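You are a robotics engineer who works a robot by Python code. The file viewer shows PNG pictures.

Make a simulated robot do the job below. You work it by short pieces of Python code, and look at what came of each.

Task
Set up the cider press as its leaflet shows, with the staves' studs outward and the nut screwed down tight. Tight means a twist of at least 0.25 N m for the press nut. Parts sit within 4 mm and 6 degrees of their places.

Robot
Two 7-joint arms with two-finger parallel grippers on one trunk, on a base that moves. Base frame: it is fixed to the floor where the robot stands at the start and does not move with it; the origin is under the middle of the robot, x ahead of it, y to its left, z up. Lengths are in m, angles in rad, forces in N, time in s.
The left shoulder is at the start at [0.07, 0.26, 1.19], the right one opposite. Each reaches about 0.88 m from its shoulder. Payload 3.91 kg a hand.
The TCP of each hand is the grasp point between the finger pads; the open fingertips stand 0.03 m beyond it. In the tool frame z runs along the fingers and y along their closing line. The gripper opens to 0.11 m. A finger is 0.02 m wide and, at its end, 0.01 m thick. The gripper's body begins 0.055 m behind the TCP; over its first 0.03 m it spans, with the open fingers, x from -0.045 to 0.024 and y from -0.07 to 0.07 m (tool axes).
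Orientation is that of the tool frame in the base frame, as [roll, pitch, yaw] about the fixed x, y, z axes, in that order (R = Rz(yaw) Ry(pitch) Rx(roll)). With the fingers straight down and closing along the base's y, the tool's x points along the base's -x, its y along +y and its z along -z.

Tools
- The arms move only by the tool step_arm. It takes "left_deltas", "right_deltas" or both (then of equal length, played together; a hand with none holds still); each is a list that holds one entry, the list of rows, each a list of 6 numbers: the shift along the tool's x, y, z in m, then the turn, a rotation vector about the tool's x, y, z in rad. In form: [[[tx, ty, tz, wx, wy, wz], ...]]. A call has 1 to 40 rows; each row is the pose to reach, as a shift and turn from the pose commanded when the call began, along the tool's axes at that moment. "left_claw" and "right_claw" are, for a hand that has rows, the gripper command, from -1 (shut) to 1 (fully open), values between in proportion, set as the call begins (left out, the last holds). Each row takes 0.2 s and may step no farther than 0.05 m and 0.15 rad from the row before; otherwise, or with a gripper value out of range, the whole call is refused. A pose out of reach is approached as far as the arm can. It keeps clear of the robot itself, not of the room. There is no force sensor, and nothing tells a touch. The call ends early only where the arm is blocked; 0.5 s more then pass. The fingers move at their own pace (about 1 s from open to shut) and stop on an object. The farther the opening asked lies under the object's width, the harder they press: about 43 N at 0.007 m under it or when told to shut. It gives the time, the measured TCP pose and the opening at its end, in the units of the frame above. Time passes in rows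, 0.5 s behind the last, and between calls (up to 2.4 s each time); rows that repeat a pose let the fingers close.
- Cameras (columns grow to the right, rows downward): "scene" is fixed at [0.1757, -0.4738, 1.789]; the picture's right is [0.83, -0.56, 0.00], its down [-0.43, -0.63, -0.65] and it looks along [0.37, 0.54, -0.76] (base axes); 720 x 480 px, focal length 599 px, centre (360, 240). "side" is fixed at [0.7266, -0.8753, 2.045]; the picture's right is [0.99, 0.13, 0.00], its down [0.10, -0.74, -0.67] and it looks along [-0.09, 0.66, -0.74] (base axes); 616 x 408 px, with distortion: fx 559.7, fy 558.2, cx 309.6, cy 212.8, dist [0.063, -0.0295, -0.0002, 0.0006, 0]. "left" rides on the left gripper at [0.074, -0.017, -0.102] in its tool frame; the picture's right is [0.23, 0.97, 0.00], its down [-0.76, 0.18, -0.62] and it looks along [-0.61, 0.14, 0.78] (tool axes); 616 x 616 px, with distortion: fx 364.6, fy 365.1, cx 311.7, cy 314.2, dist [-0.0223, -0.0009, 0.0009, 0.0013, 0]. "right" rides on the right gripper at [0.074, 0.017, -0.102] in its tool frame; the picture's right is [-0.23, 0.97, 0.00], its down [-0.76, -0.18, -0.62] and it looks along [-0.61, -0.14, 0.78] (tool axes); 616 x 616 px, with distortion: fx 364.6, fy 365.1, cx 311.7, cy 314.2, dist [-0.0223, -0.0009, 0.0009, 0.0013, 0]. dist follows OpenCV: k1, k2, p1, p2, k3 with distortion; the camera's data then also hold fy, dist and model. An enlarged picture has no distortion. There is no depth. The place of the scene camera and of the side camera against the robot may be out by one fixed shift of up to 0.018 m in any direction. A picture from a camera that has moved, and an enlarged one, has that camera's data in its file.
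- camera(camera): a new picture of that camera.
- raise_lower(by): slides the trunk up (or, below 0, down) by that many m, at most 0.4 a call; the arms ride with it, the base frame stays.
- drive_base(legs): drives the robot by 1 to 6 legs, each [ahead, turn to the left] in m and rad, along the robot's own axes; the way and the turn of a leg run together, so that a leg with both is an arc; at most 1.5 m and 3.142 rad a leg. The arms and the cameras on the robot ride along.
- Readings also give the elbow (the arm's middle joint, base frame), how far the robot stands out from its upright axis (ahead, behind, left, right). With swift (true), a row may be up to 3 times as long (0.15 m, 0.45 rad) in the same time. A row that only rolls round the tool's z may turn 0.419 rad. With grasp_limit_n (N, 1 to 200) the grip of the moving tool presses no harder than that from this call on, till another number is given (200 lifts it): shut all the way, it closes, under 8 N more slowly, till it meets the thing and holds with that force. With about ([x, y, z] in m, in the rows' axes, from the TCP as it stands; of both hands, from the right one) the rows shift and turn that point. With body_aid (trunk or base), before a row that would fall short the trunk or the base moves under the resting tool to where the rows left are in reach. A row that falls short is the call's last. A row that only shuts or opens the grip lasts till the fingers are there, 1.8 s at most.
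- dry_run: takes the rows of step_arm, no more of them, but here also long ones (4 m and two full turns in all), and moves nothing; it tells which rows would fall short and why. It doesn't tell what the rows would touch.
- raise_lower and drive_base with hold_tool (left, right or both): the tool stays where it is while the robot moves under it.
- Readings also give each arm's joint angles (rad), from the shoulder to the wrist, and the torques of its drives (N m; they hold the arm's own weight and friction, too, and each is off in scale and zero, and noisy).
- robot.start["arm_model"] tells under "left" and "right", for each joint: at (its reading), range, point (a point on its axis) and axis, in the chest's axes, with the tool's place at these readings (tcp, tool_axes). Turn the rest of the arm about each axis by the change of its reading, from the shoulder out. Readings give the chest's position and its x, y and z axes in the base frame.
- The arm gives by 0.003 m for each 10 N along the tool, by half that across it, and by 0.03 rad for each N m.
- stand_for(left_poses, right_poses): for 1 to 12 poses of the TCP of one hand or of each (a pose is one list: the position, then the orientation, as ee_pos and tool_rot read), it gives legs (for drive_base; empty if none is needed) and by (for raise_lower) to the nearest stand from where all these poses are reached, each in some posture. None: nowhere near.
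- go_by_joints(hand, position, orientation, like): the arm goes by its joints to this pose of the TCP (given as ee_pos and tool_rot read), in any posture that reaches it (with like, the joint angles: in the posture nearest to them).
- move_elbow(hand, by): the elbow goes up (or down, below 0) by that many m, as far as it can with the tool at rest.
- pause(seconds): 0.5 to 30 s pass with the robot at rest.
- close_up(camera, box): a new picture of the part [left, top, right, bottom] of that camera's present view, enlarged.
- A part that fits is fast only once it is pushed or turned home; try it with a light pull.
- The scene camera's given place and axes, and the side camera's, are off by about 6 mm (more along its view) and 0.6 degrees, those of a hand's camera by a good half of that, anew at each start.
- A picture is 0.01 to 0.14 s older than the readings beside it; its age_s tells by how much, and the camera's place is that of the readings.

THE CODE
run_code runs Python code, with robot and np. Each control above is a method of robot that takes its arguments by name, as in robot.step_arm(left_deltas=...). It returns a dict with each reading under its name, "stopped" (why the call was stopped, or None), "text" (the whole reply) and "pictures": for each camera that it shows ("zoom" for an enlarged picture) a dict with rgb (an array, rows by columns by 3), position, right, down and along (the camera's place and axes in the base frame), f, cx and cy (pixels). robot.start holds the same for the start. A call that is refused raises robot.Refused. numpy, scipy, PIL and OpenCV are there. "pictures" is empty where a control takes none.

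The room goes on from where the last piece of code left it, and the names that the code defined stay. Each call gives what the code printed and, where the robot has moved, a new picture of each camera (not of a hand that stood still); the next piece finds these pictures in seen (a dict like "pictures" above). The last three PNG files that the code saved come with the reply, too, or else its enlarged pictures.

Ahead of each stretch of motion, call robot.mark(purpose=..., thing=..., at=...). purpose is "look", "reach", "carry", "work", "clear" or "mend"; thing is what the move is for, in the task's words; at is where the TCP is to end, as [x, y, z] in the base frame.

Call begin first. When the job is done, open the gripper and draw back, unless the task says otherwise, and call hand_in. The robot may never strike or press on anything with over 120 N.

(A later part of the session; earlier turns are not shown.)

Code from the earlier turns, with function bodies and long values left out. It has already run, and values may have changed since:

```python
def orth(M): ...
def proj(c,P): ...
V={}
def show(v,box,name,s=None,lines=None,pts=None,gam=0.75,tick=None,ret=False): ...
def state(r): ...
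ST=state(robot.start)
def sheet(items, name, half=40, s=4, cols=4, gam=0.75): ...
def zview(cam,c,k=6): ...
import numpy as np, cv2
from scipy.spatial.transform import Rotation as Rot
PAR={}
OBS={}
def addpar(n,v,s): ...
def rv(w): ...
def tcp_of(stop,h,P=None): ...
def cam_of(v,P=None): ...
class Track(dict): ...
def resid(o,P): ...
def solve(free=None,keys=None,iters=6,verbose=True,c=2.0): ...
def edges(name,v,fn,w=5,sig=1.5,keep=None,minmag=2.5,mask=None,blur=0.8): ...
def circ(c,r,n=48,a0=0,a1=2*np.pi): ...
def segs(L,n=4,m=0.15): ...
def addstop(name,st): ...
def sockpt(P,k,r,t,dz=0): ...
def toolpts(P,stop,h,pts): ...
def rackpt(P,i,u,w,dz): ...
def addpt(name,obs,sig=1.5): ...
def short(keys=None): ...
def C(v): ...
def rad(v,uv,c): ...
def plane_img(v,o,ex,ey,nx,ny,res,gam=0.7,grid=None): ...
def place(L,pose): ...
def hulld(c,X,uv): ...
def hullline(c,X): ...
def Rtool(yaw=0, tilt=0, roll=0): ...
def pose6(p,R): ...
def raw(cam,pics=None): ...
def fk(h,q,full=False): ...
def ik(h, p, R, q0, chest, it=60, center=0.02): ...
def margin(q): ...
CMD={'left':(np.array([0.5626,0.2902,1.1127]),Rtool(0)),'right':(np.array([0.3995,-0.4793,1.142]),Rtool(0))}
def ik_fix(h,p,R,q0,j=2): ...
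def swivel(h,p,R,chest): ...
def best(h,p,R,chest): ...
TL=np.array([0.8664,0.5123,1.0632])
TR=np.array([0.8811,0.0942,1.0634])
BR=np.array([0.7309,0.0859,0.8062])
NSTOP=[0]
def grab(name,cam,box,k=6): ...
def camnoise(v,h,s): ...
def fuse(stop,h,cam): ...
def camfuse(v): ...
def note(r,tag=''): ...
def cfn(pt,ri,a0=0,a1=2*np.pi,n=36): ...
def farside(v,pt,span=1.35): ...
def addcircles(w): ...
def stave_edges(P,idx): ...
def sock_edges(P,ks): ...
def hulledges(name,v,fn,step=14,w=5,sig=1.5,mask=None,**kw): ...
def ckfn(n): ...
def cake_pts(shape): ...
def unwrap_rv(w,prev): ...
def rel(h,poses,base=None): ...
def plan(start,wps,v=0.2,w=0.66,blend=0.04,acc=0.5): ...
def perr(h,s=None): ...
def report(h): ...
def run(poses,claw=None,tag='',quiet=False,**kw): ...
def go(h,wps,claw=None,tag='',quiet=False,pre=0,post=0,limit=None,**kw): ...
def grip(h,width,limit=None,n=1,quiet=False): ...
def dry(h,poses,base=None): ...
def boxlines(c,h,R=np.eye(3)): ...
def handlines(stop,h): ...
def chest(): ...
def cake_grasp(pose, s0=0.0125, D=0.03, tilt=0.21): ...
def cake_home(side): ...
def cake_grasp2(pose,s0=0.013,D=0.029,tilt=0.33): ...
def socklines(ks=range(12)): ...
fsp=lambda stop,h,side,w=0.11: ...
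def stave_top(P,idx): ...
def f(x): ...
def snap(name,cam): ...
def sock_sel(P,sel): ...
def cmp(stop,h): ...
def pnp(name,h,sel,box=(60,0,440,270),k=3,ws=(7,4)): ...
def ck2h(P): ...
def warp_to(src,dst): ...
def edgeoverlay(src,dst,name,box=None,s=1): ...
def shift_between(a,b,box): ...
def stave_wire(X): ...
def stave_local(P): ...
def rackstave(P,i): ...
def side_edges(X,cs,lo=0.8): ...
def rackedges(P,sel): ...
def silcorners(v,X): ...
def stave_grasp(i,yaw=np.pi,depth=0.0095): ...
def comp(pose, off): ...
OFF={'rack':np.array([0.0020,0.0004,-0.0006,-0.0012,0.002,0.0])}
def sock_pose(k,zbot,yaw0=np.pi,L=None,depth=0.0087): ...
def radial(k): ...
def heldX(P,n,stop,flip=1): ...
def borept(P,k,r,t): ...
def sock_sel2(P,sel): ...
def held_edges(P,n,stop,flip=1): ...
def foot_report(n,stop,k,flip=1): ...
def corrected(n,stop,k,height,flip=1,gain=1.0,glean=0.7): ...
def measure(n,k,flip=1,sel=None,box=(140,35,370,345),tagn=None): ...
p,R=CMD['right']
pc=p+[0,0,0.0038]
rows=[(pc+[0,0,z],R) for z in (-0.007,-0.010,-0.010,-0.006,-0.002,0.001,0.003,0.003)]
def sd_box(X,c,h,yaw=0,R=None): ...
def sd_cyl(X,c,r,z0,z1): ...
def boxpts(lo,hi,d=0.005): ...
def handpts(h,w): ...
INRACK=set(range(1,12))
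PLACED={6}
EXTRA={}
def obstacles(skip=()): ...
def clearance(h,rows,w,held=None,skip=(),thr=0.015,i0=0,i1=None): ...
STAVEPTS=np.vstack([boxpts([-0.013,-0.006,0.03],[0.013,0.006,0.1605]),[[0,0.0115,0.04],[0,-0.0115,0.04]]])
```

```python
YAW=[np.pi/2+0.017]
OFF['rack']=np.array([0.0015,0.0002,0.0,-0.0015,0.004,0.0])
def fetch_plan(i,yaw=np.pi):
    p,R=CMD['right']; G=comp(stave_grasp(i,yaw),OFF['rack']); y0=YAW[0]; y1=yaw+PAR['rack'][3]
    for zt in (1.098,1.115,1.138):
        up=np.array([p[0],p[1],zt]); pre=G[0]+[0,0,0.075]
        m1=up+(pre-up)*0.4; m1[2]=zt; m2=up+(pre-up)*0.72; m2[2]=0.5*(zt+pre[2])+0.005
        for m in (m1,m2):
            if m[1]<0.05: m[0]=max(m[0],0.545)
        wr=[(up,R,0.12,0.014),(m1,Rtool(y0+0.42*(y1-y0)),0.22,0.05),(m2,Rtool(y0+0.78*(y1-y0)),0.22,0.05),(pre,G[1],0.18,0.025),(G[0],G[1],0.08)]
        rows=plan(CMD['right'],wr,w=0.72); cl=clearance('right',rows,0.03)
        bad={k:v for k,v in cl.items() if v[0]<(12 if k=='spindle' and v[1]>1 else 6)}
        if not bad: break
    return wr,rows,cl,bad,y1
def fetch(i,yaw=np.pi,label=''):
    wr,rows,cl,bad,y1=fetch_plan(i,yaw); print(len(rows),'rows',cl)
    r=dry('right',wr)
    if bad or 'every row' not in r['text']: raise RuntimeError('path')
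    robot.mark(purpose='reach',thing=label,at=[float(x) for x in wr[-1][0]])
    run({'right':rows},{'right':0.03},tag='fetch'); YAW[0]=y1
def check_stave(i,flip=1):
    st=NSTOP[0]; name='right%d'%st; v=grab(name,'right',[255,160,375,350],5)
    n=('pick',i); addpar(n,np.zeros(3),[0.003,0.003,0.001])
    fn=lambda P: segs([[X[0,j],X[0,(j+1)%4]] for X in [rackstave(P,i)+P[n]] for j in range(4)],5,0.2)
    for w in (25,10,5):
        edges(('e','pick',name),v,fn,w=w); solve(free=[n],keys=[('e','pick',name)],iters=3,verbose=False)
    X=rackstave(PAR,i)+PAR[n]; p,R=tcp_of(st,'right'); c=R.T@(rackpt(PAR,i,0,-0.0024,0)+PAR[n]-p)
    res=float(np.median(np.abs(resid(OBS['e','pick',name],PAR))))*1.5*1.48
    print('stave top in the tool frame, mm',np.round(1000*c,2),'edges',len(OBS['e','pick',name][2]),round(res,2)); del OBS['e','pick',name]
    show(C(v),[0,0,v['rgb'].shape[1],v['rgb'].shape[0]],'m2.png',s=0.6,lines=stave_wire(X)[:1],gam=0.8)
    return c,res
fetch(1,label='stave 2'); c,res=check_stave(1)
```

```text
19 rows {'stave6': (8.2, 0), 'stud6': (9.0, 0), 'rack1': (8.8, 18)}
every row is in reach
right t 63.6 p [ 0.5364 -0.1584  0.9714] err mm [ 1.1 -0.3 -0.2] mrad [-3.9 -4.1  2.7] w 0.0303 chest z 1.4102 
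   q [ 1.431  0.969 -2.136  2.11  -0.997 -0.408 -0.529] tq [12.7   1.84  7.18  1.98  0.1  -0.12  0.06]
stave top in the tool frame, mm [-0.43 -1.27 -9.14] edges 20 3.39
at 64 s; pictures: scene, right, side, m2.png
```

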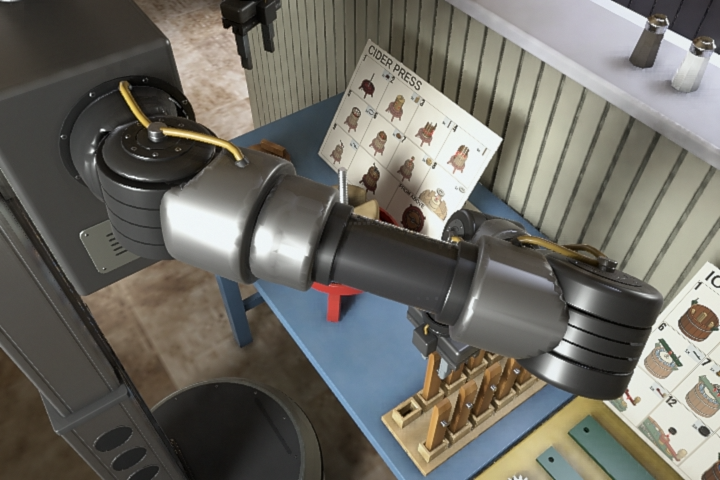

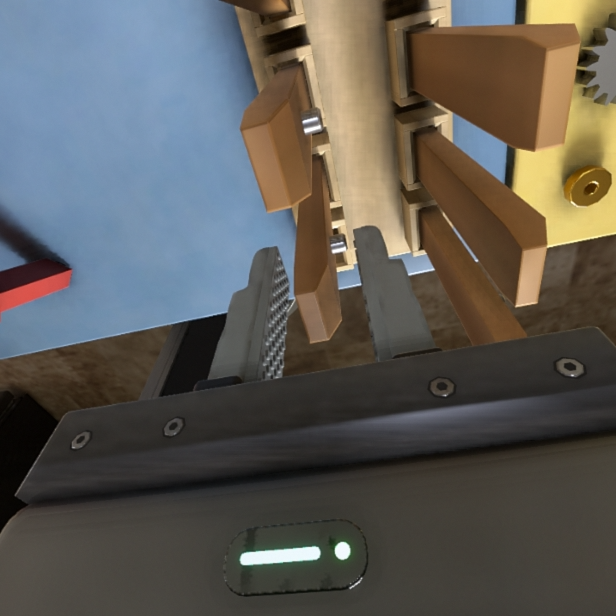

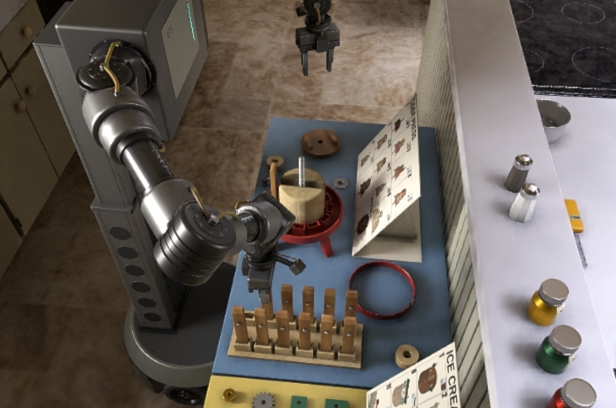

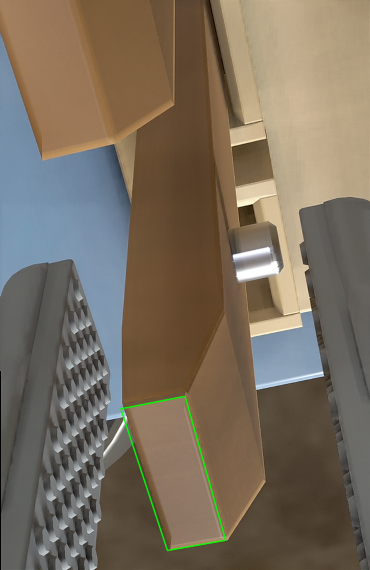

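```python
OFF['ring']=np.array([0.0,-0.0004,0.0002,-0.003,0.0,0.0])
def carry_plan(i,k,high=False,yaw0=None,ywant=None):
    p,R=CMD['right']; y0=YAW[0]; flip=1 if abs(((y0-np.pi+np.pi)%(2*np.pi))-np.pi)<1 else -1
    T=comp(sock_pose(k,0.007,yaw0=(np.pi if flip==1 else 0),depth=0.0088),OFF['ring'])
    y1=(np.pi if flip==1 else 0)+PAR['base'][3]+k*np.pi/6+np.pi/2; y1=(y1-0.3)%(2*np.pi)+0.3
    Y=lambda s: Rtool(y0+s*(y1-y0)); er=radial(k); up=p+[0,0,0.05]
    if not high:
        out=T[0]+0.05*er+[0,0,0.028]; m=0.5*(up+out); m[2]=1.06
        if p[1]<-0.2: m0=np.array([p[0]+0.006,-0.14,1.035]); m[1]=max(m[1],-0.05)
        m[0]=max(m[0],0.535)
        wr=[(up,R,0.1,0.012)]+([(m0,Y(0.1),0.2,0.03)] if p[1]<-0.2 else [])+[(m,Y(0.45),0.22,0.05),(out,Y(0.92),0.22,0.035),(T[0]+0.008*er+[0,0,0.014],T[1],0.14,0.012),(T[0],T[1],0.05)]
    else:
        top=T[0].copy(); top[2]=1.225; top[:2]+=0.004*er[:2]
        side=PAR['base'][0]+(0.06 if T[0][0]>=PAR['base'][0]-0.01 else -0.05)
        m=np.array([max(0.5*(p[0]+side),0.57),-0.06,1.14]); m2=np.array([side,0.06,1.232]); m3=np.array([0.5*(side+top[0])+0.5*(side-top[0])*0.8,0.5*(0.1+top[1])+0.02,1.236])
        wr=[(up,R,0.1,0.012)]+([(np.array([p[0]+0.004,-0.14,1.06]),Y(0.08),0.2,0.03)] if p[1]<-0.2 else [])+[(m,Y(0.3),0.22,0.05),(m2,Y(0.62),0.22,0.04),(m3,Y(0.85),0.22,0.04),(top,T[1],0.18,0.012),(T[0]+0.002*er+[0,0,0.04],T[1],0.16,0.02),(T[0],T[1],0.07)]
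    return wr,y1,flip
def carry(i,k,label,high=False,wr=None):
    w0,y1,flip=carry_plan(i,k,high); wr=wr or w0
    INRACK.discard(i); rows=plan(CMD['right'],wr,w=0.72); cl=clearance('right',rows,0.012,STAVEPTS,i0=2); print(len(rows),'rows',cl)
    bad={q:v for q,v in cl.items() if v[0]<4}
    r=dry('right',wr)
    if bad or 'every row' not in r['text']: INRACK.add(i); raise RuntimeError('path')
    grip('right',0.0,quiet=True); print('width',ST['right']['w'])
    if not 0.009<ST['right']['w']<0.013: raise RuntimeError('grip')
    robot.mark(purpose='carry',thing=label,at=[float(x) for x in wr[-1][0]-[0,0,0.032]])
    run({'right':rows},tag='carry'); YAW[0]=y1
    return flip
def held_prior(n,c):
    p,R=tcp_of(NSTOP[0],'right'); up=R.T@[0,0,-1.]
    addpar(('held',n),[c[0],-0.0004,c[2],0.001,up[0],0.001],[0.0004,0.0004,0.0004,0.002,0.004,0.003])
held_prior(1,c); flip=carry(1,7,'stave 2'); st=measure(1,7)
```

```text
13 rows {'stave6': (10.3, 12), 'cakes': (5.1, 12), 'ring': (5.8, 12), 'dish': (8.9, 12)}
every row is in reach
width 0.011
right t 67.5 p [0.5122 0.1333 1.0711] err mm [0.4 0.3 1.6] mrad [-1.3 -0.9  2.9] w 0.011 chest z 1.4099 
   q [ 1.676  0.047 -2.025  2.236 -1.148 -0.187  1.6  ] tq [15.37 -0.09  7.98  0.93  0.   -0.08  0.1 ]
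{'sock': (91, 2.58), 'held': (36, 0.43)} held [-0.0003 -0.0004 -0.0088  0.0024 -0.0058 -0.0003]
29 right read [ 1.3  0.2 -1.7] [ 0.9  0.7 -2.1] cam [ 0.6  0.7 -2.6] [ 0.5  0.5 -3.4] cmd (array([ 0.9, -0.1, -3.3]), array([ 2.3,  1.6, -5. ]))
foot - socket mm: radial -0.41 tangential -1.98 height 10.08 | lean mrad radial 4.1 tang 5.6 | yaw mrad 5.3
at 67 s; pictures: scene, right, side, m1.png
```

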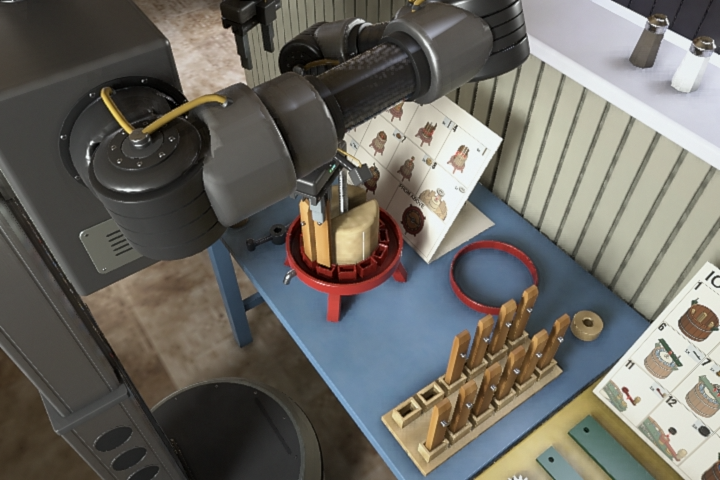

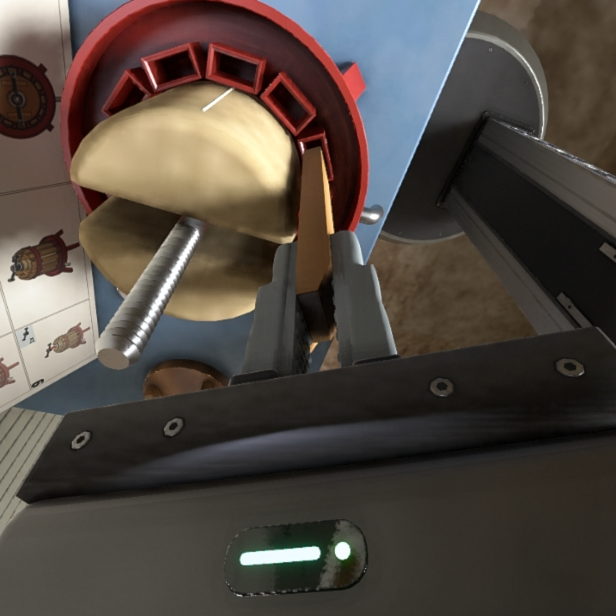

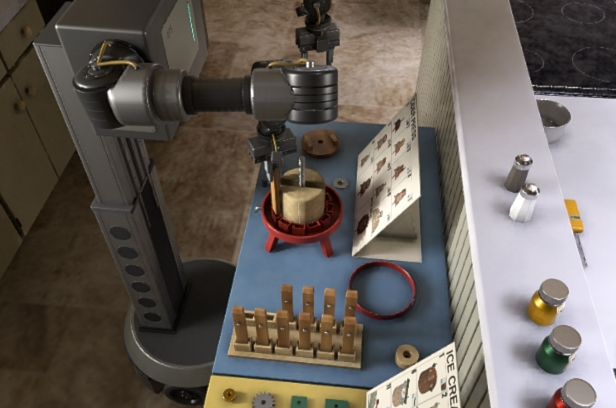

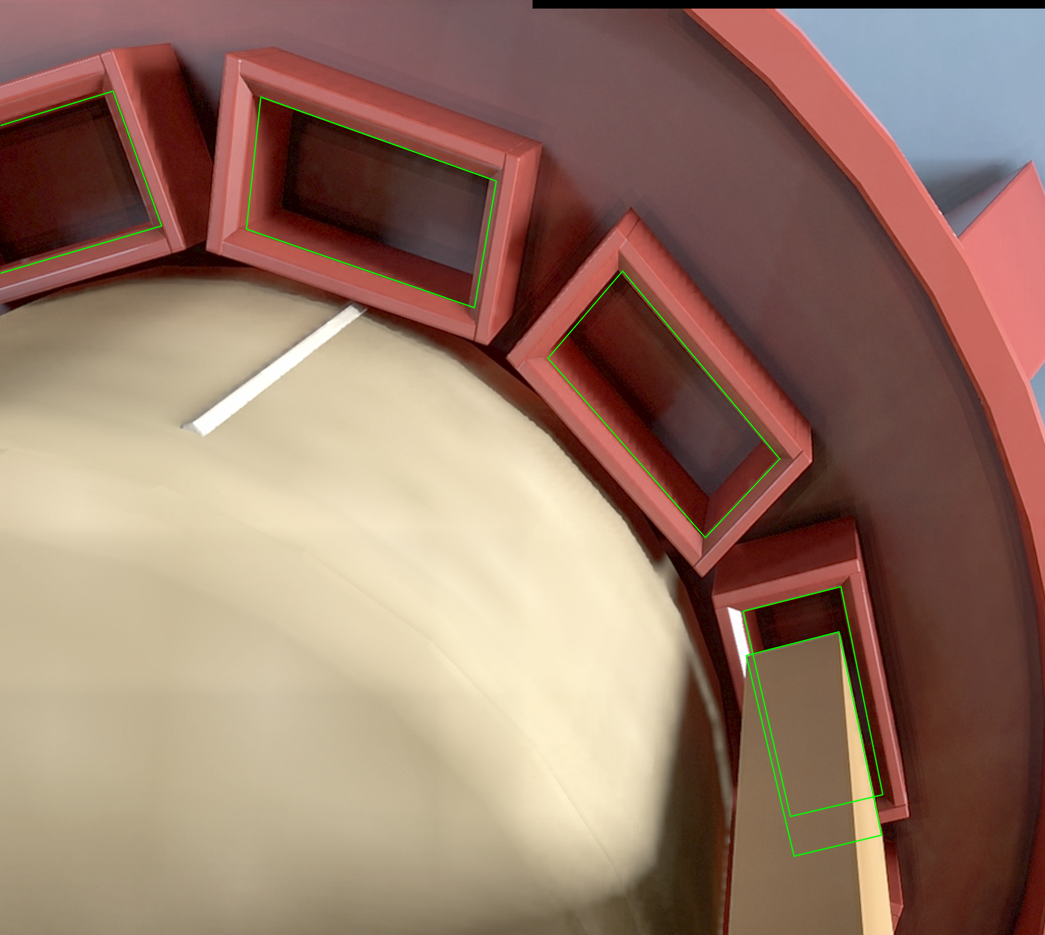

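```python
def coarse(name,v,fn,free,rng=14):
    c=cam_of(v); X,T=fn(PAR); uv=proj(c,X); t=proj(c,X+1e-4*T)-uv; t/=np.linalg.norm(t,axis=1)[:,None]; n=np.stack([-t[:,1],t[:,0]],1)
    if 'lg' not in v: v['lg']=cv2.GaussianBlur(np.log(v['rgb'].astype(np.float32)+12),(0,0),1.2)
    g=np.arange(-rng,rng+0.1,1.0); S=np.stack(np.meshgrid(g,g),-1).reshape(-1,2); best=(-1,None,None); ctr=uv.mean(0)
    for sc in (0.99,0.995,1,1.005,1.01):
        u0=ctr+(uv-ctr)*sc
        def samp(o):
            G=(u0[None]+S[:,None]+o*n[None]).astype(np.float32); return cv2.remap(v['lg'],G[...,0],G[...,1],cv2.INTER_LINEAR)
        sco=np.sqrt(np.linalg.norm(samp(1.2)-samp(-1.2),axis=2)).mean(1); j=sco.argmax()
        if sco[j]>best[0]: best=(sco[j],u0+S[j],(S[j],sc))
    OBS[name]=(v,lambda P:fn(P)[0],best[1],None,4.0); solve(free=free,keys=[name],iters=3,verbose=False,c=10); del OBS[name]
    return best[2]
def measure(n,k,flip=1,sel=None,box=(140,35,370,345),foot=True,reuse=False):
    st=NSTOP[0]; name='right%d'%st; v=V[name] if reuse else grab(name,'right',list(box),5)
    sel=sel or {(k+flip)%12:[0,1,2,3],(k+2*flip)%12:[0,1,2,3],(k+3*flip)%12:[0,1,2,3],k:[2 if flip==1 else 0]}
    PAR['tcp',st,'right'][:]=0; sfn=lambda P: sock_sel2(P,sel)
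    sh=coarse('tmp',v,sfn,[('tcp',st,'right')])
    keys=[('e','sock',name)]
    for w in (4,3,2.5):
        edges(keys[0],v,sfn,w=w); solve(free=[('tcp',st,'right')],keys=keys,iters=3,verbose=False)
    if foot:
        keys.append(('e','held',name))
        for w in (10,5,3):
            edges(keys[1],v,lambda P: held_edges(P,n,st,flip),w=w); solve(free=[('held',n)],keys=keys[1:],iters=3,verbose=False)
    res={q[1]:(len(OBS[q][2]),round(float(np.median(np.abs(resid(OBS[q],PAR))))*1.5*1.48,2)) for q in keys}
    print(res,'shift',sh,'held',PAR['held',n])
    cmp(st,'right'); out=foot_report(n,st,k,flip); X=heldX(PAR,n,st,flip)
    show(C(v),[150,0,1100,850],'m1.png',s=1.0,lines=[X[3][[0,1,2,3,0]]]+[borept(PAR,[j]*5,[-1,1,1,-1,-1],[-1,-1,1,1,-1]) for j in set(sel)|{k}],gam=0.6)
    return st,res,out
st,res,out=measure(1,7,reuse=True)
```

```text
{'sock': (104, 0.54), 'held': (36, 0.43)} shift (array([-10.,  -2.]), 1.005) held [-0.0003 -0.0004 -0.0088  0.0024 -0.0058 -0.0003]
29 right read [ 1.3 -0.1  0.8] [ 0.3 -0.9  1.3] cam [ 0.7  0.3 -0.1] [-0.1 -1.2 -0. ] cmd (array([ 0.9, -0.4, -0.8]), array([ 1.6, -0.1, -1.6]))
foot - socket mm: radial -0.41 tangential -2.52 height 7.60 | lean mrad radial 3.0 tang 7.0 | yaw mrad 1.9
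at 67 s; pictures: m1.png
```

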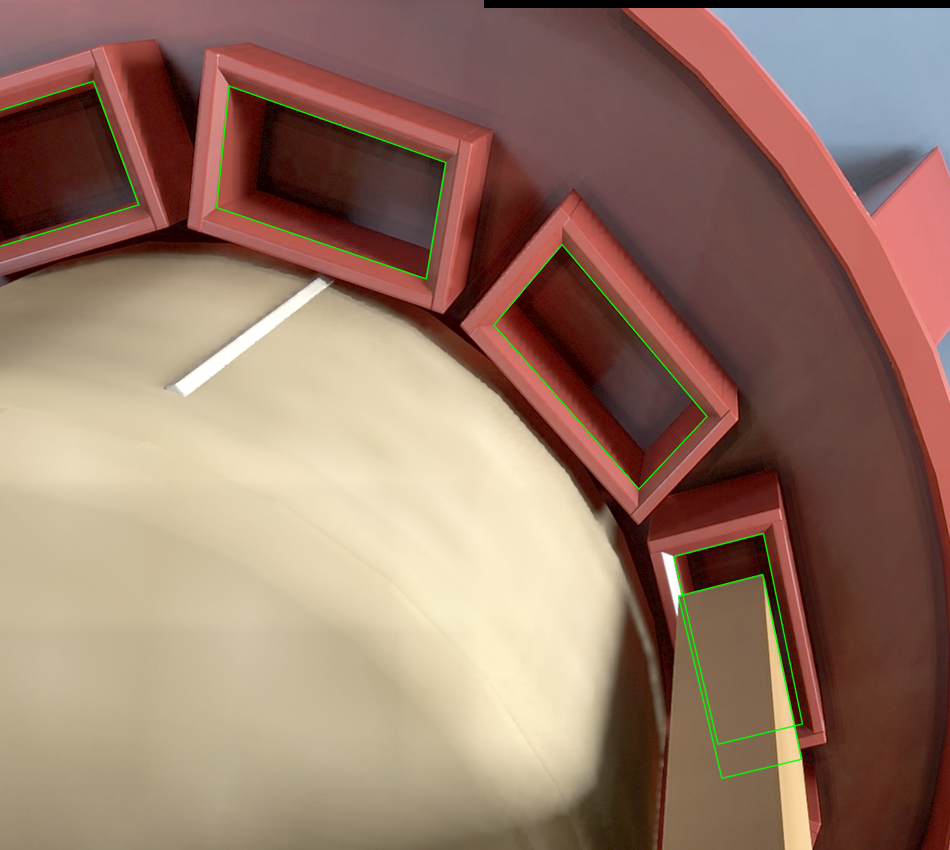

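```python
def insert(n,k,st,label,flip=1,glean=0.3):
    p0,R0=CMD['right']; ft=heldX(PAR,n,st,flip)[3].mean(0); h=ft[2]-PAR['base'][2]
    p,R=corrected(n,st,k,0.0,flip,glean=glean)
    rows=[(p+[0,0,max(h-0.0015,0.004)],R),(p+[0,0,0.0035],R),(p+[0,0,0.001],R),(p+[0,0,-0.002],R),(p+[0,0,-0.007],R),(p+[0,0,-0.015],R),(p+[0,0,-0.022],R),(p+[0,0,-0.0265],R)]
    robot.mark(purpose='carry',thing=label,at=[float(x) for x in rows[-1][0]])
    run({'right':rows},tag='insert')
    top=ST['right']['p'][2]-PAR['held',n][2]; print('stave top z %.4f (seated 1.0465)'%top)
    return top
def release(k,label):
    robot.mark(purpose='clear',thing=label,at=[float(x) for x in CMD['right'][0]+[0,0,0.06]])
    grip('right',0.03,quiet=True); PLACED.add(k)
top=insert(1,7,st,'stave 2')
if top<1.049: release(7,'stave 2')
```

```text
foot - socket mm: radial -0.41 tangential -2.52 height 7.60 | lean mrad radial 3.0 tang 7.0 | yaw mrad 1.9
right t 69.4 p [0.5128 0.1318 1.0373] err mm [0.1 0.8 1.9] mrad [ 0.9 -0.5  4.2] w 0.011 chest z 1.4087 
   q [ 1.595  0.052 -2.068  2.175 -1.138 -0.253  1.534] tq [14.09 -0.48  5.47  0.78 -0.21 -0.23  0.09]
stave top z 1.0461 (seated 1.0465)
at 70 s; pictures: scene, right, side
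```

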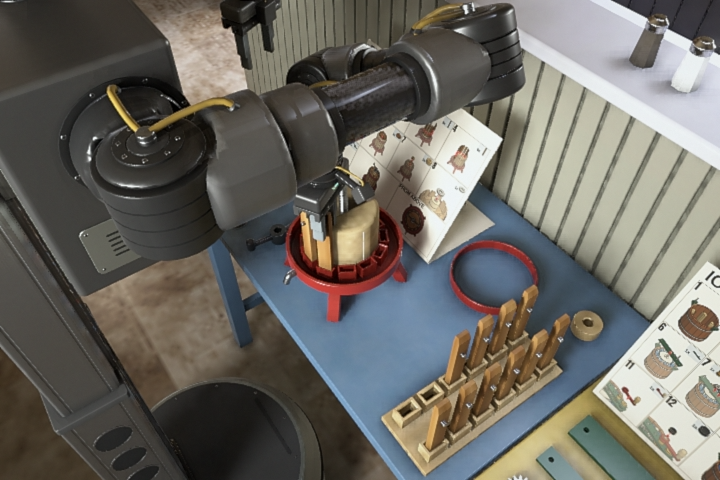

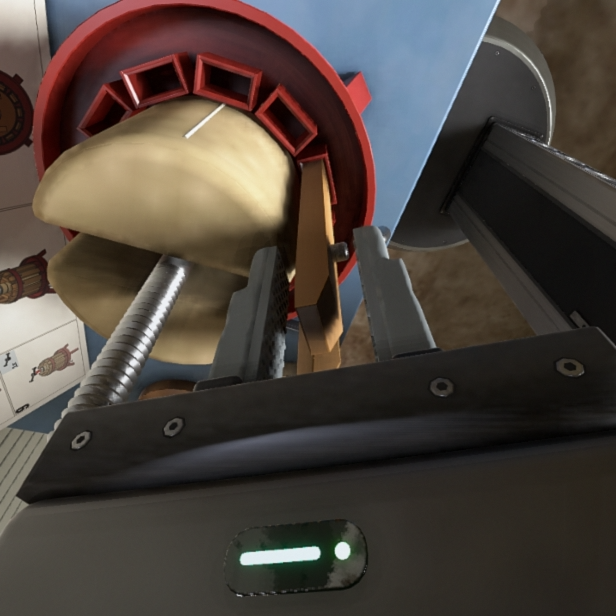

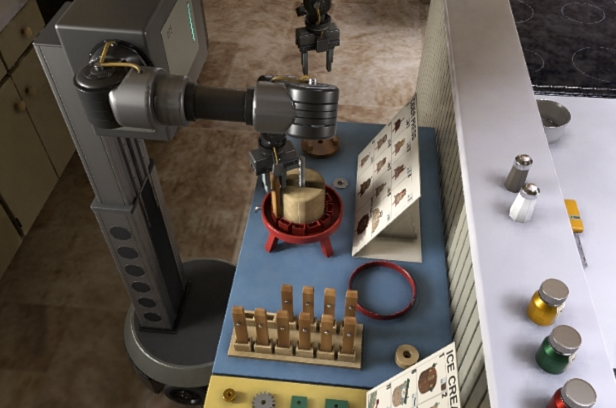

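```python
OFF['rack']=np.array([0.0014,0.0000,0.0,-0.002,-0.001,0.001])
fetch(2,label='stave 3'); c,res=check_stave(2)
def ringstave(P,k,lean=(0,0),dz=0):
    L=stave_local(P); a=P['base'][3]+k*np.pi/6; er=np.array([np.cos(a),np.sin(a),0]); et=np.array([-er[1],er[0],0])
    hgt=(L[...,2]+P['stl'][0]-0.012)[...,None]
    return sockpt(P,k,0,0,-0.025+dz)+L[...,:1]*et-L[...,1:2]*er+(L[...,2:]+P['stl'][0])*[0,0,1.]+hgt*(lean[0]*er+lean[1]*et)
def ringview(name='m1.png',cam='side',box=(250,150,353,243),s=1.8):
    v=grab(cam+'%d'%NSTOP[0],cam,list(box))
    show(C(v),[0,0,v['rgb'].shape[1],v['rgb'].shape[0]],name,s=s,lines=[ringstave(PAR,k)[0][[0,1,2,3,0]] for k in PLACED],gam=0.9); return v
v=ringview()
```

```text
16 rows {'stave7': (8.7, 2), 'stud7': (6.9, 0), 'rack2': (8.9, 13)}
every row is in reach
right t 74.0 p [ 0.5854 -0.1582  0.9721] err mm [-0.  -1.3  0.5] mrad [-0.4  0.   1.7] w 0.0301 chest z 1.4072 
   q [ 1.492  0.901 -2.159  1.963 -0.976 -0.279 -0.581] tq [13.64  1.01  7.33  1.11  0.16 -0.11  0.07]
stave top in the tool frame, mm [ 0.96 -2.96 -8.83] edges 20 3.42
at 74 s; pictures: scene, right, side, m2.png, m1.png
```

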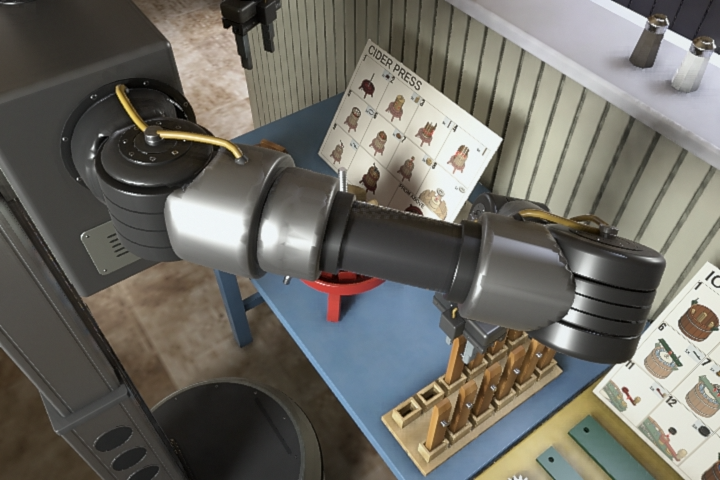

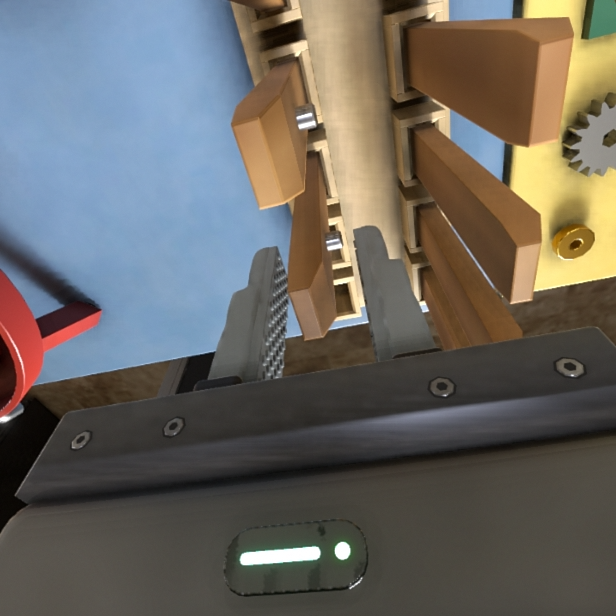

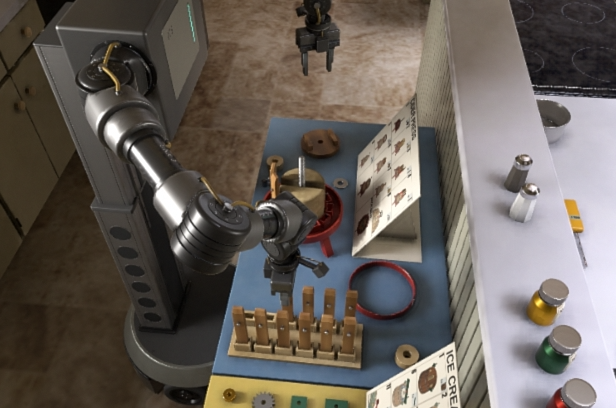

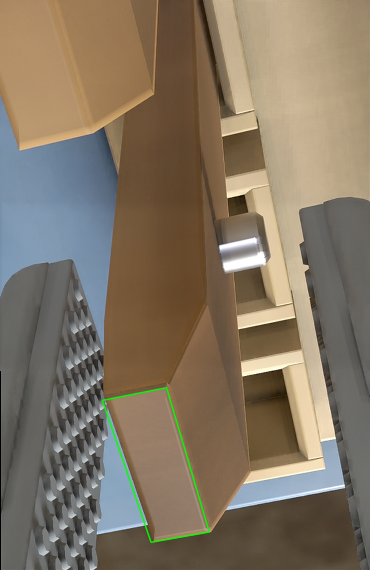

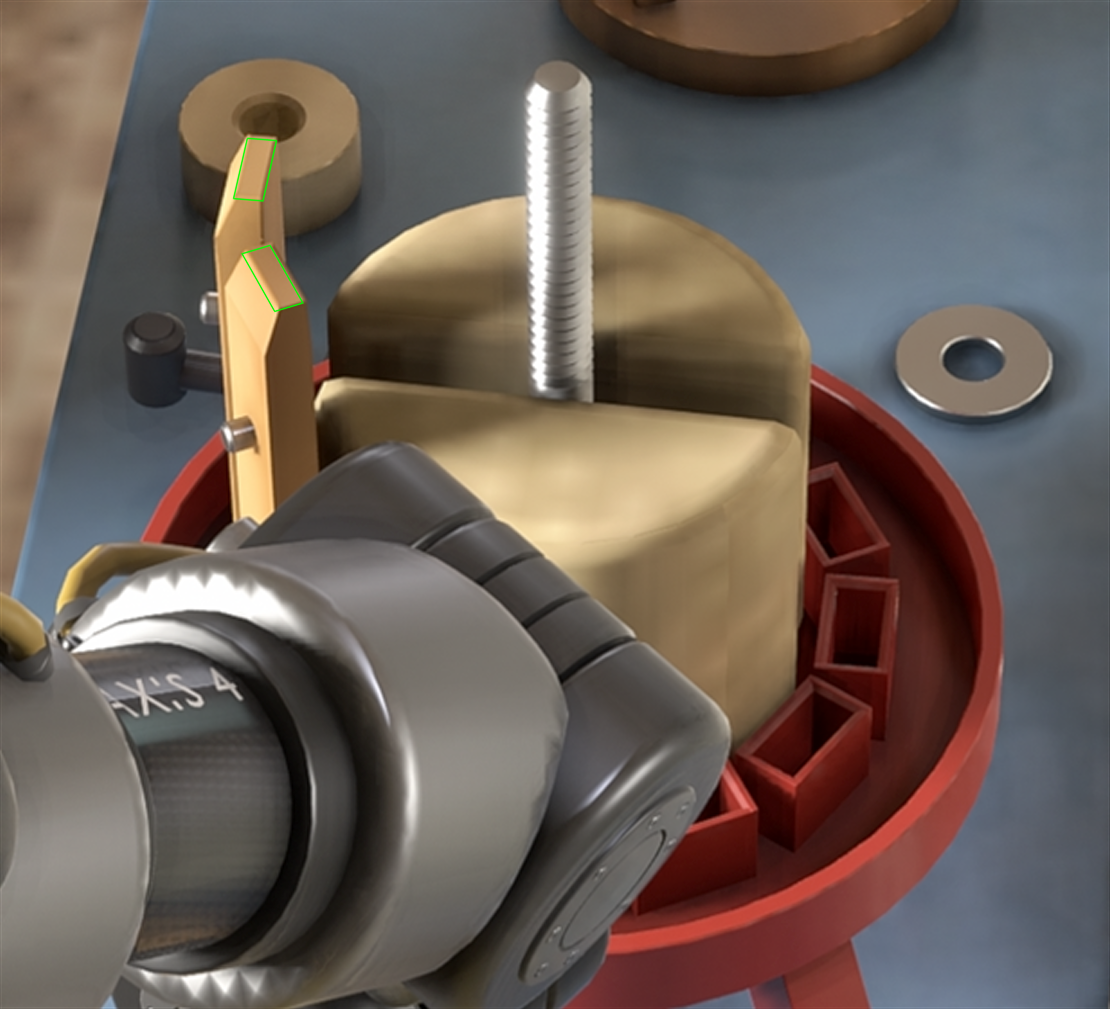

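```python
def carry(i,k,label,c,high=False,wr=None):
    n=len(PLACED); base=CMD['right']; shift=np.zeros(3)
    if abs(c[1])>0.0015: shift=base[1]@np.array([0,c[1],0])
    CMD['right']=(base[0]+shift,base[1])
    w0,y1,flip=carry_plan(i,k,high); wr=wr or w0
    p,R=tcp_of(NSTOP[0],'right'); up=R.T@[0,0,-1.]; fx=c[0]+up[0]*0.135   # expected foot offset along the tool's x
    d=-fx*wr[-1][1][:,0]; wr=wr[:-2]+[(x[0]+d,)+tuple(x[1:]) for x in wr[-2:]]
    INRACK.discard(i); rows=plan(CMD['right'],wr,w=0.72); cl=clearance('right',rows,0.012,STAVEPTS,i0=2); print(len(rows),'rows',cl)
    bad={q:v for q,v in cl.items() if v[0]<3.5}
    tgt=CMD['right']; CMD['right']=base
    r=dry('right',wr)
    if bad or 'every row' not in r['text']: INRACK.add(i); raise RuntimeError('path')
    held_prior(n,c)
    run({'right':[tgt]*(3 if shift.any() else 1)},{'right':0.0},'grip',True); print('width',ST['right']['w'])
    if not 0.009<ST['right']['w']<0.013: raise RuntimeError('grip')
    robot.mark(purpose='carry',thing=label,at=[float(x) for x in wr[-1][0]-[0,0,0.032]])
    run({'right':rows},tag='carry'); YAW[0]=y1
    return n,flip
def ok(res,out): return all(v[1]<1.2 for v in res.values()) and np.linalg.norm((out[0]-out[3])[:2])<0.005
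n,flip=carry(2,8,'stave 3',c); st,res,out=measure(n,8)
if ok(res,out):
    top=insert(n,8,st,'stave 3')
    if top<1.049: release(8,'stave 3')
```

```text
11 rows {'cakes': (4.8, 10), 'stave7': (9.5, 10), 'ring': (5.8, 10), 'dish': (8.9, 10)}
every row is in reach
width 0.0111
right t 77.5 p [0.5389 0.1057 1.0705] err mm [-0.3 -0.5  1. ] mrad [0.2 0.5 2.3] w 0.011 chest z 1.4067 
   q [ 1.658  0.176 -1.99   2.211 -1.19  -0.168  0.937] tq [16.56  0.12  7.9   1.14  0.03 -0.11  0.12]
{'sock': (104, 0.5), 'held': (35, 0.49)} shift (array([-1.,  3.]), 1) held [ 0.0006 -0.0003 -0.009   0.0003  0.0005 -0.0007]
34 right read [-0.   0.6  0.4] [0.4 0.8 1.8] cam [-0.   0.1 -1. ] [-0.1 -0.1 -0.8] cmd (array([ 0.2,  1.1, -0.6]), array([ 0.2,  0.3, -0.5]))
foot - socket mm: radial -0.09 tangential -0.49 height 7.68 | lean mrad radial 2.9 tang 0.6 | yaw mrad 1.1
foot - socket mm: radial -0.09 tangential -0.49 height 7.68 | lean mrad radial 2.9 tang 0.6 | yaw mrad 1.1
right t 79.4 p [0.5388 0.1067 1.0375] err mm [-0.8  0.7  2.2] mrad [ 0.1 -1.5  3.1] w 0.011 chest z 1.4069 
   q [ 1.583  0.171 -2.028  2.154 -1.176 -0.236  0.885] tq [14.21 -0.71  6.47  1.09  0.19 -0.08  0.09]
stave top z 1.0465 (seated 1.0465)
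at 80 s; pictures: scene, right, side, m1.png
```

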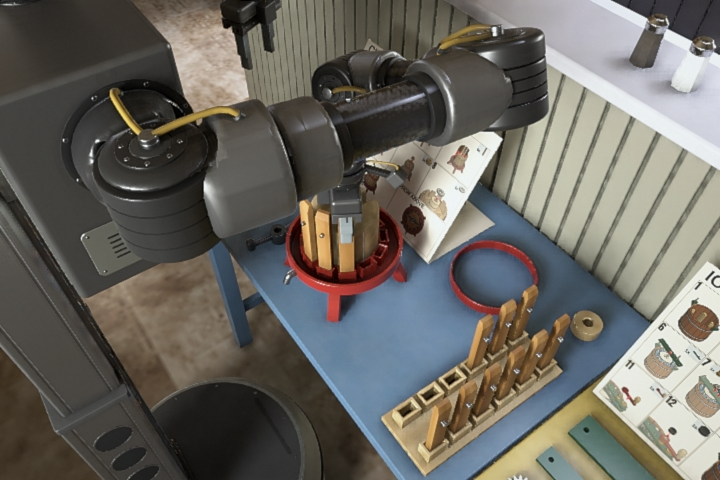

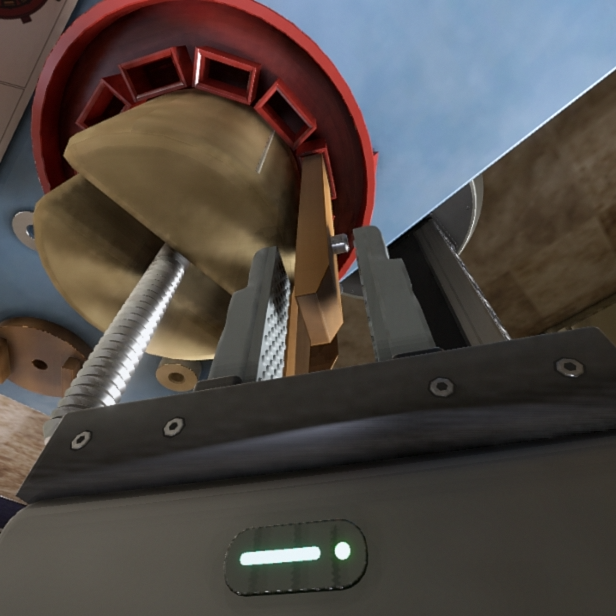

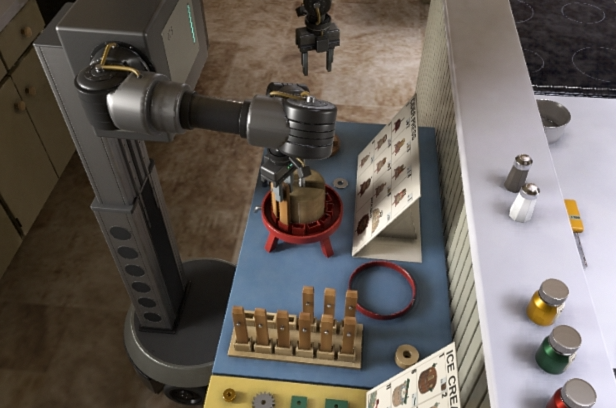

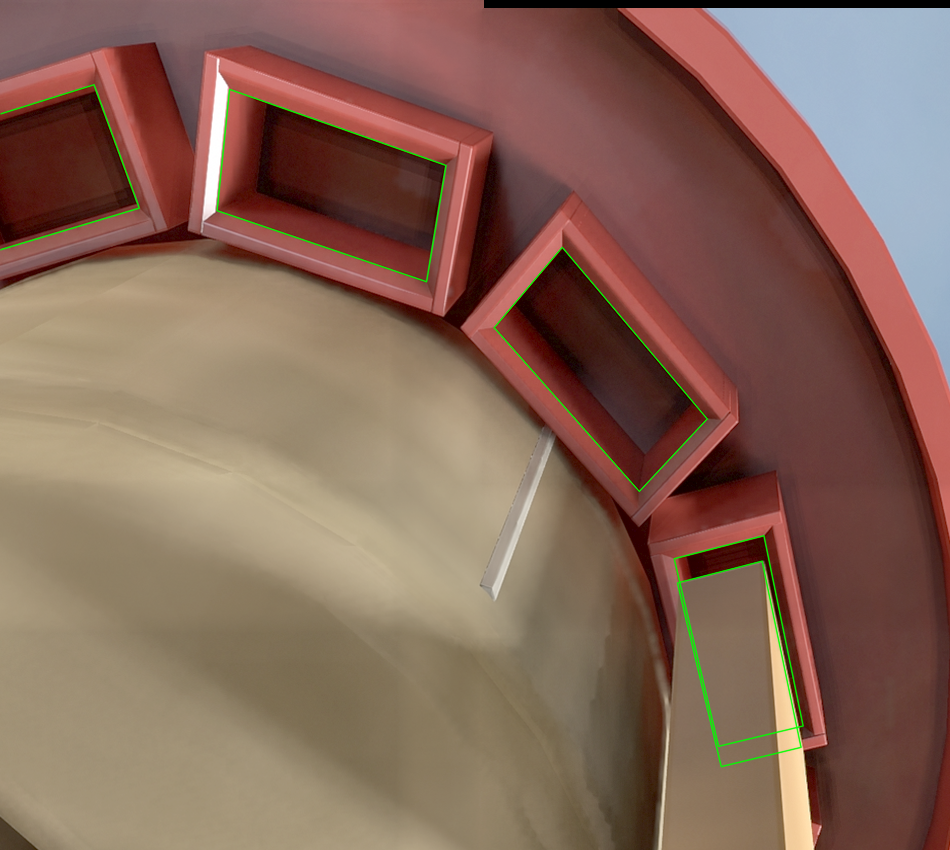

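```python
OFF['rack']=np.array([0.0009,-0.0012,0.0003,-0.0015,-0.001,0.0015])
OFF['ring']=np.array([-0.0004,-0.0005,0.0006,-0.001,0.0,0.001])
def do_stave(i,k,label,yaw=np.pi,high=False,sel=None):
    fetch(i,yaw,label=label); c,res=check_stave(i)
    if abs(c[0])>0.004 or abs(c[1])>0.005 or res>5: raise RuntimeError('stave not where expected')
    n,flip=carry(i,k,label,c,high); st,res,out=measure(n,k,flip,sel)
    if ok(res,out):
        top=insert(n,k,st,label,flip)
        if top<1.049: release(k,label); print('released')
    return n,flip,st
do_stave(6,9,'stave 4')
```

```text
16 rows {'stave8': (8.1, 2), 'stud8': (6.9, 0), 'stave7': (14.5, 0), 'rack6': (7.7, 13)}
every row is in reach
right t 83.8 p [ 0.489  -0.2284  0.9715] err mm [ 1.7 -0.6  0.2] mrad [-5.1 -1.1 -0.8] w 0.0301 chest z 1.4059 
   q [ 1.433  1.229 -2.176  2.15  -0.948 -0.419 -0.77 ] tq [ 9.01  1.93  6.23  1.72  0.16 -0.05  0.03]
stave top in the tool frame, mm [-0.03 -0.76 -9.79] edges 19 0.36
13 rows {'cakes': (5.0, 12), 'stave8': (11.4, 12), 'ring': (5.5, 12), 'dish': (8.6, 12)}
every row is in reach
width 0.0112
right t 87.6 p [0.5807 0.0972 1.0699] err mm [2.  1.  0.8] mrad [-4.6 -0.1  1.7] w 0.0112 chest z 1.4061 
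   q [ 1.625  0.246 -1.939  2.08  -1.236 -0.124  0.234] tq [16.66  0.16  8.96  0.61  0.13 -0.11  0.04]
{'sock': (104, 0.65), 'held': (34, 0.23)} shift (array([ 4., -3.]), 1) held [ 0.0004 -0.0002 -0.0096  0.0025  0.0014  0.0013]
39 right read [0.5 0.8 0.7] [-1.1 -0.3  0.5] cam [-0.1 -2.  -0.7] [ 0.3 -0.1  0.8] cmd (array([-1.5, -0.2, -0.1]), array([ 3.5, -0.2, -1.2]))
foot - socket mm: radial -0.87 tangential 2.41 height 7.34 | lean mrad radial -0.0 tang -1.1 | yaw mrad -1.1
foot - socket mm: radial -0.87 tangential 2.41 height 7.34 | lean mrad radial -0.0 tang -1.1 | yaw mrad -1.1
right t 89.7 p [0.5774 0.0948 1.0383] err mm [ 1.  -0.5  3.1] mrad [-3.5 -7.4 -0.1] w 0.0112 chest z 1.4099 
   q [ 1.566  0.237 -1.991  2.044 -1.196 -0.199  0.201] tq [13.7  -1.32  5.33  1.03  0.28  0.5   0.05]
stave top z 1.0479 (seated 1.0465)
released
at 90 s; pictures: scene, right, side, m2.png, m1.png
```

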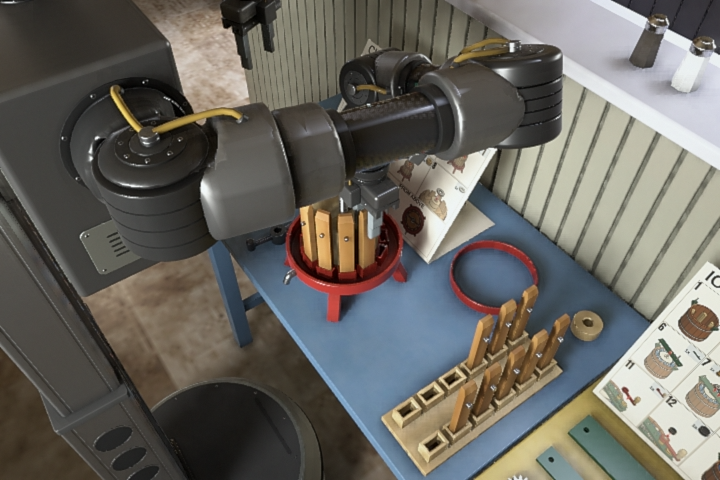

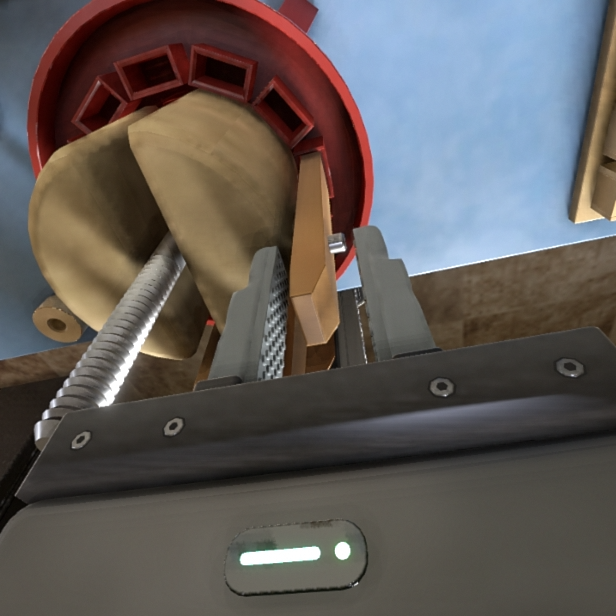

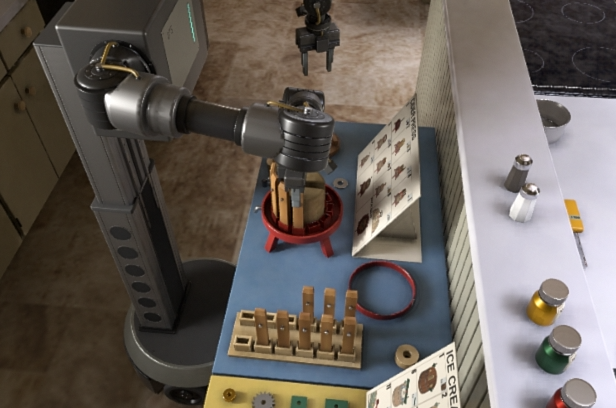

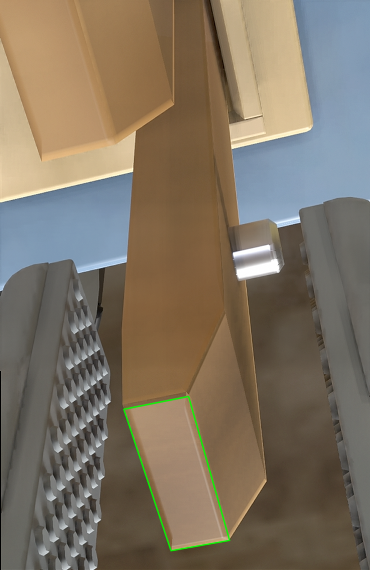

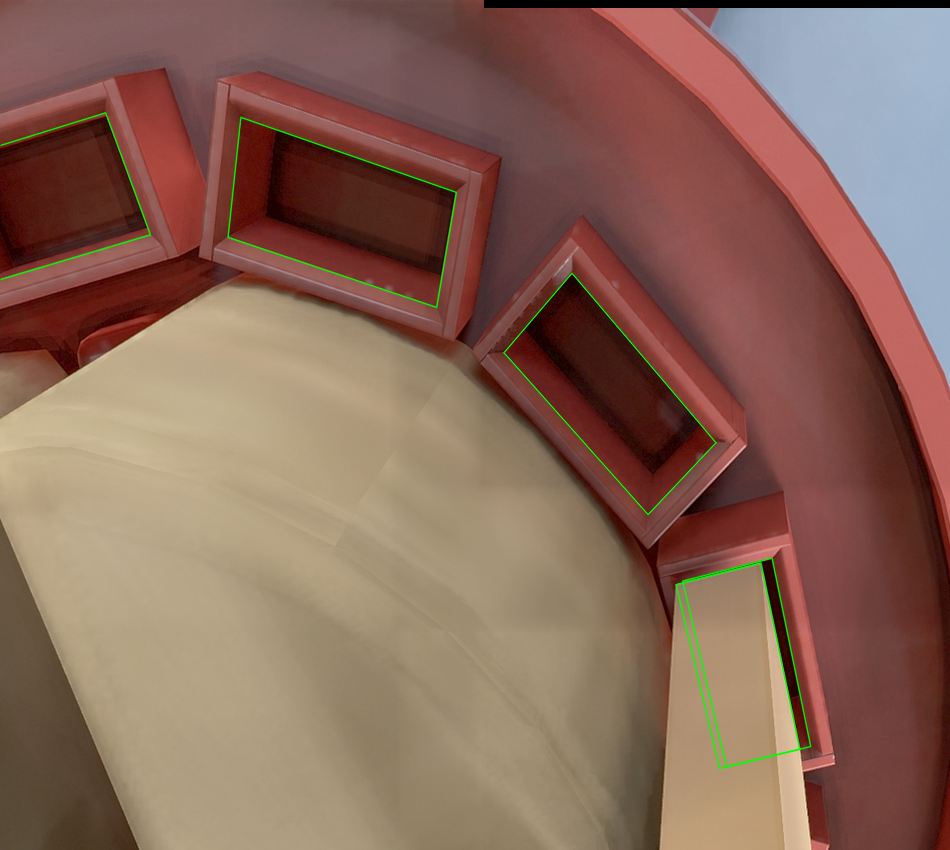

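```python
do_stave(7,10,'stave 5')
```

```text
16 rows {'stave8': (12.5, 2), 'stave9': (7.4, 2), 'stud9': (6.9, 0), 'rack7': (7.7, 13)}
every row is in reach
right t 93.9 p [ 0.5381 -0.2275  0.9711] err mm [ 0.8 -0.7 -0.2] mrad [-6.1  1.9  0.2] w 0.0299 chest z 1.4071 
   q [ 1.492  1.131 -2.189  2.025 -0.951 -0.314 -0.766] tq [10.97  1.39  7.38  1.39  0.14 -0.11  0.09]
stave top in the tool frame, mm [ 0.37 -0.05 -8.72] edges 20 3.3
13 rows {'stave9': (10.9, 12), 'cakes': (5.3, 12), 'ring': (5.5, 12), 'dish': (8.6, 12)}
every row is in reach
width 0.0108
right t 97.8 p [0.6177 0.1062 1.0688] err mm [ 1.8 -0.5 -0.3] mrad [1.7 0.5 3.1] w 0.0108 chest z 1.414 
   q [ 1.627  0.227 -1.962  1.927 -1.194 -0.077 -0.421] tq [17.84 -0.3   9.64  0.23  0.04  0.05  0.07]
{'sock': (103, 0.47), 'held': (36, 0.14)} shift (array([ 2., -7.]), 1.005) held [ 0.0008 -0.0003 -0.0084  0.0008  0.0065  0.0003]
44 right read [1.  0.1 0.6] [-0.7 -1.4  1. ] cam [ 0.6 -0.4 -0.3] [ 0.8  0.  -0.6] cmd (array([-0.8,  0.6,  0.8]), array([-2.4, -1.9, -2.1]))
foot - socket mm: radial -0.31 tangential 1.98 height 5.22 | lean mrad radial 4.8 tang -6.6 | yaw mrad 0.8
foot - socket mm: radial -0.31 tangential 1.98 height 5.22 | lean mrad radial 4.8 tang -6.6 | yaw mrad 0.8
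right t 99.8 p [0.6146 0.1068 1.0387] err mm [0.1 1.1 1.3] mrad [-0.1 -1.8  3.6] w 0.0108 chest z 1.4135 
   q [ 1.566  0.216 -1.99   1.88  -1.171 -0.127 -0.456] tq [15.68 -0.96  7.12  0.58 -0.12  0.08  0.07]
stave top z 1.0471 (seated 1.0465)
released
at 101 s; pictures: scene, right, side, m2.png, m1.png
```

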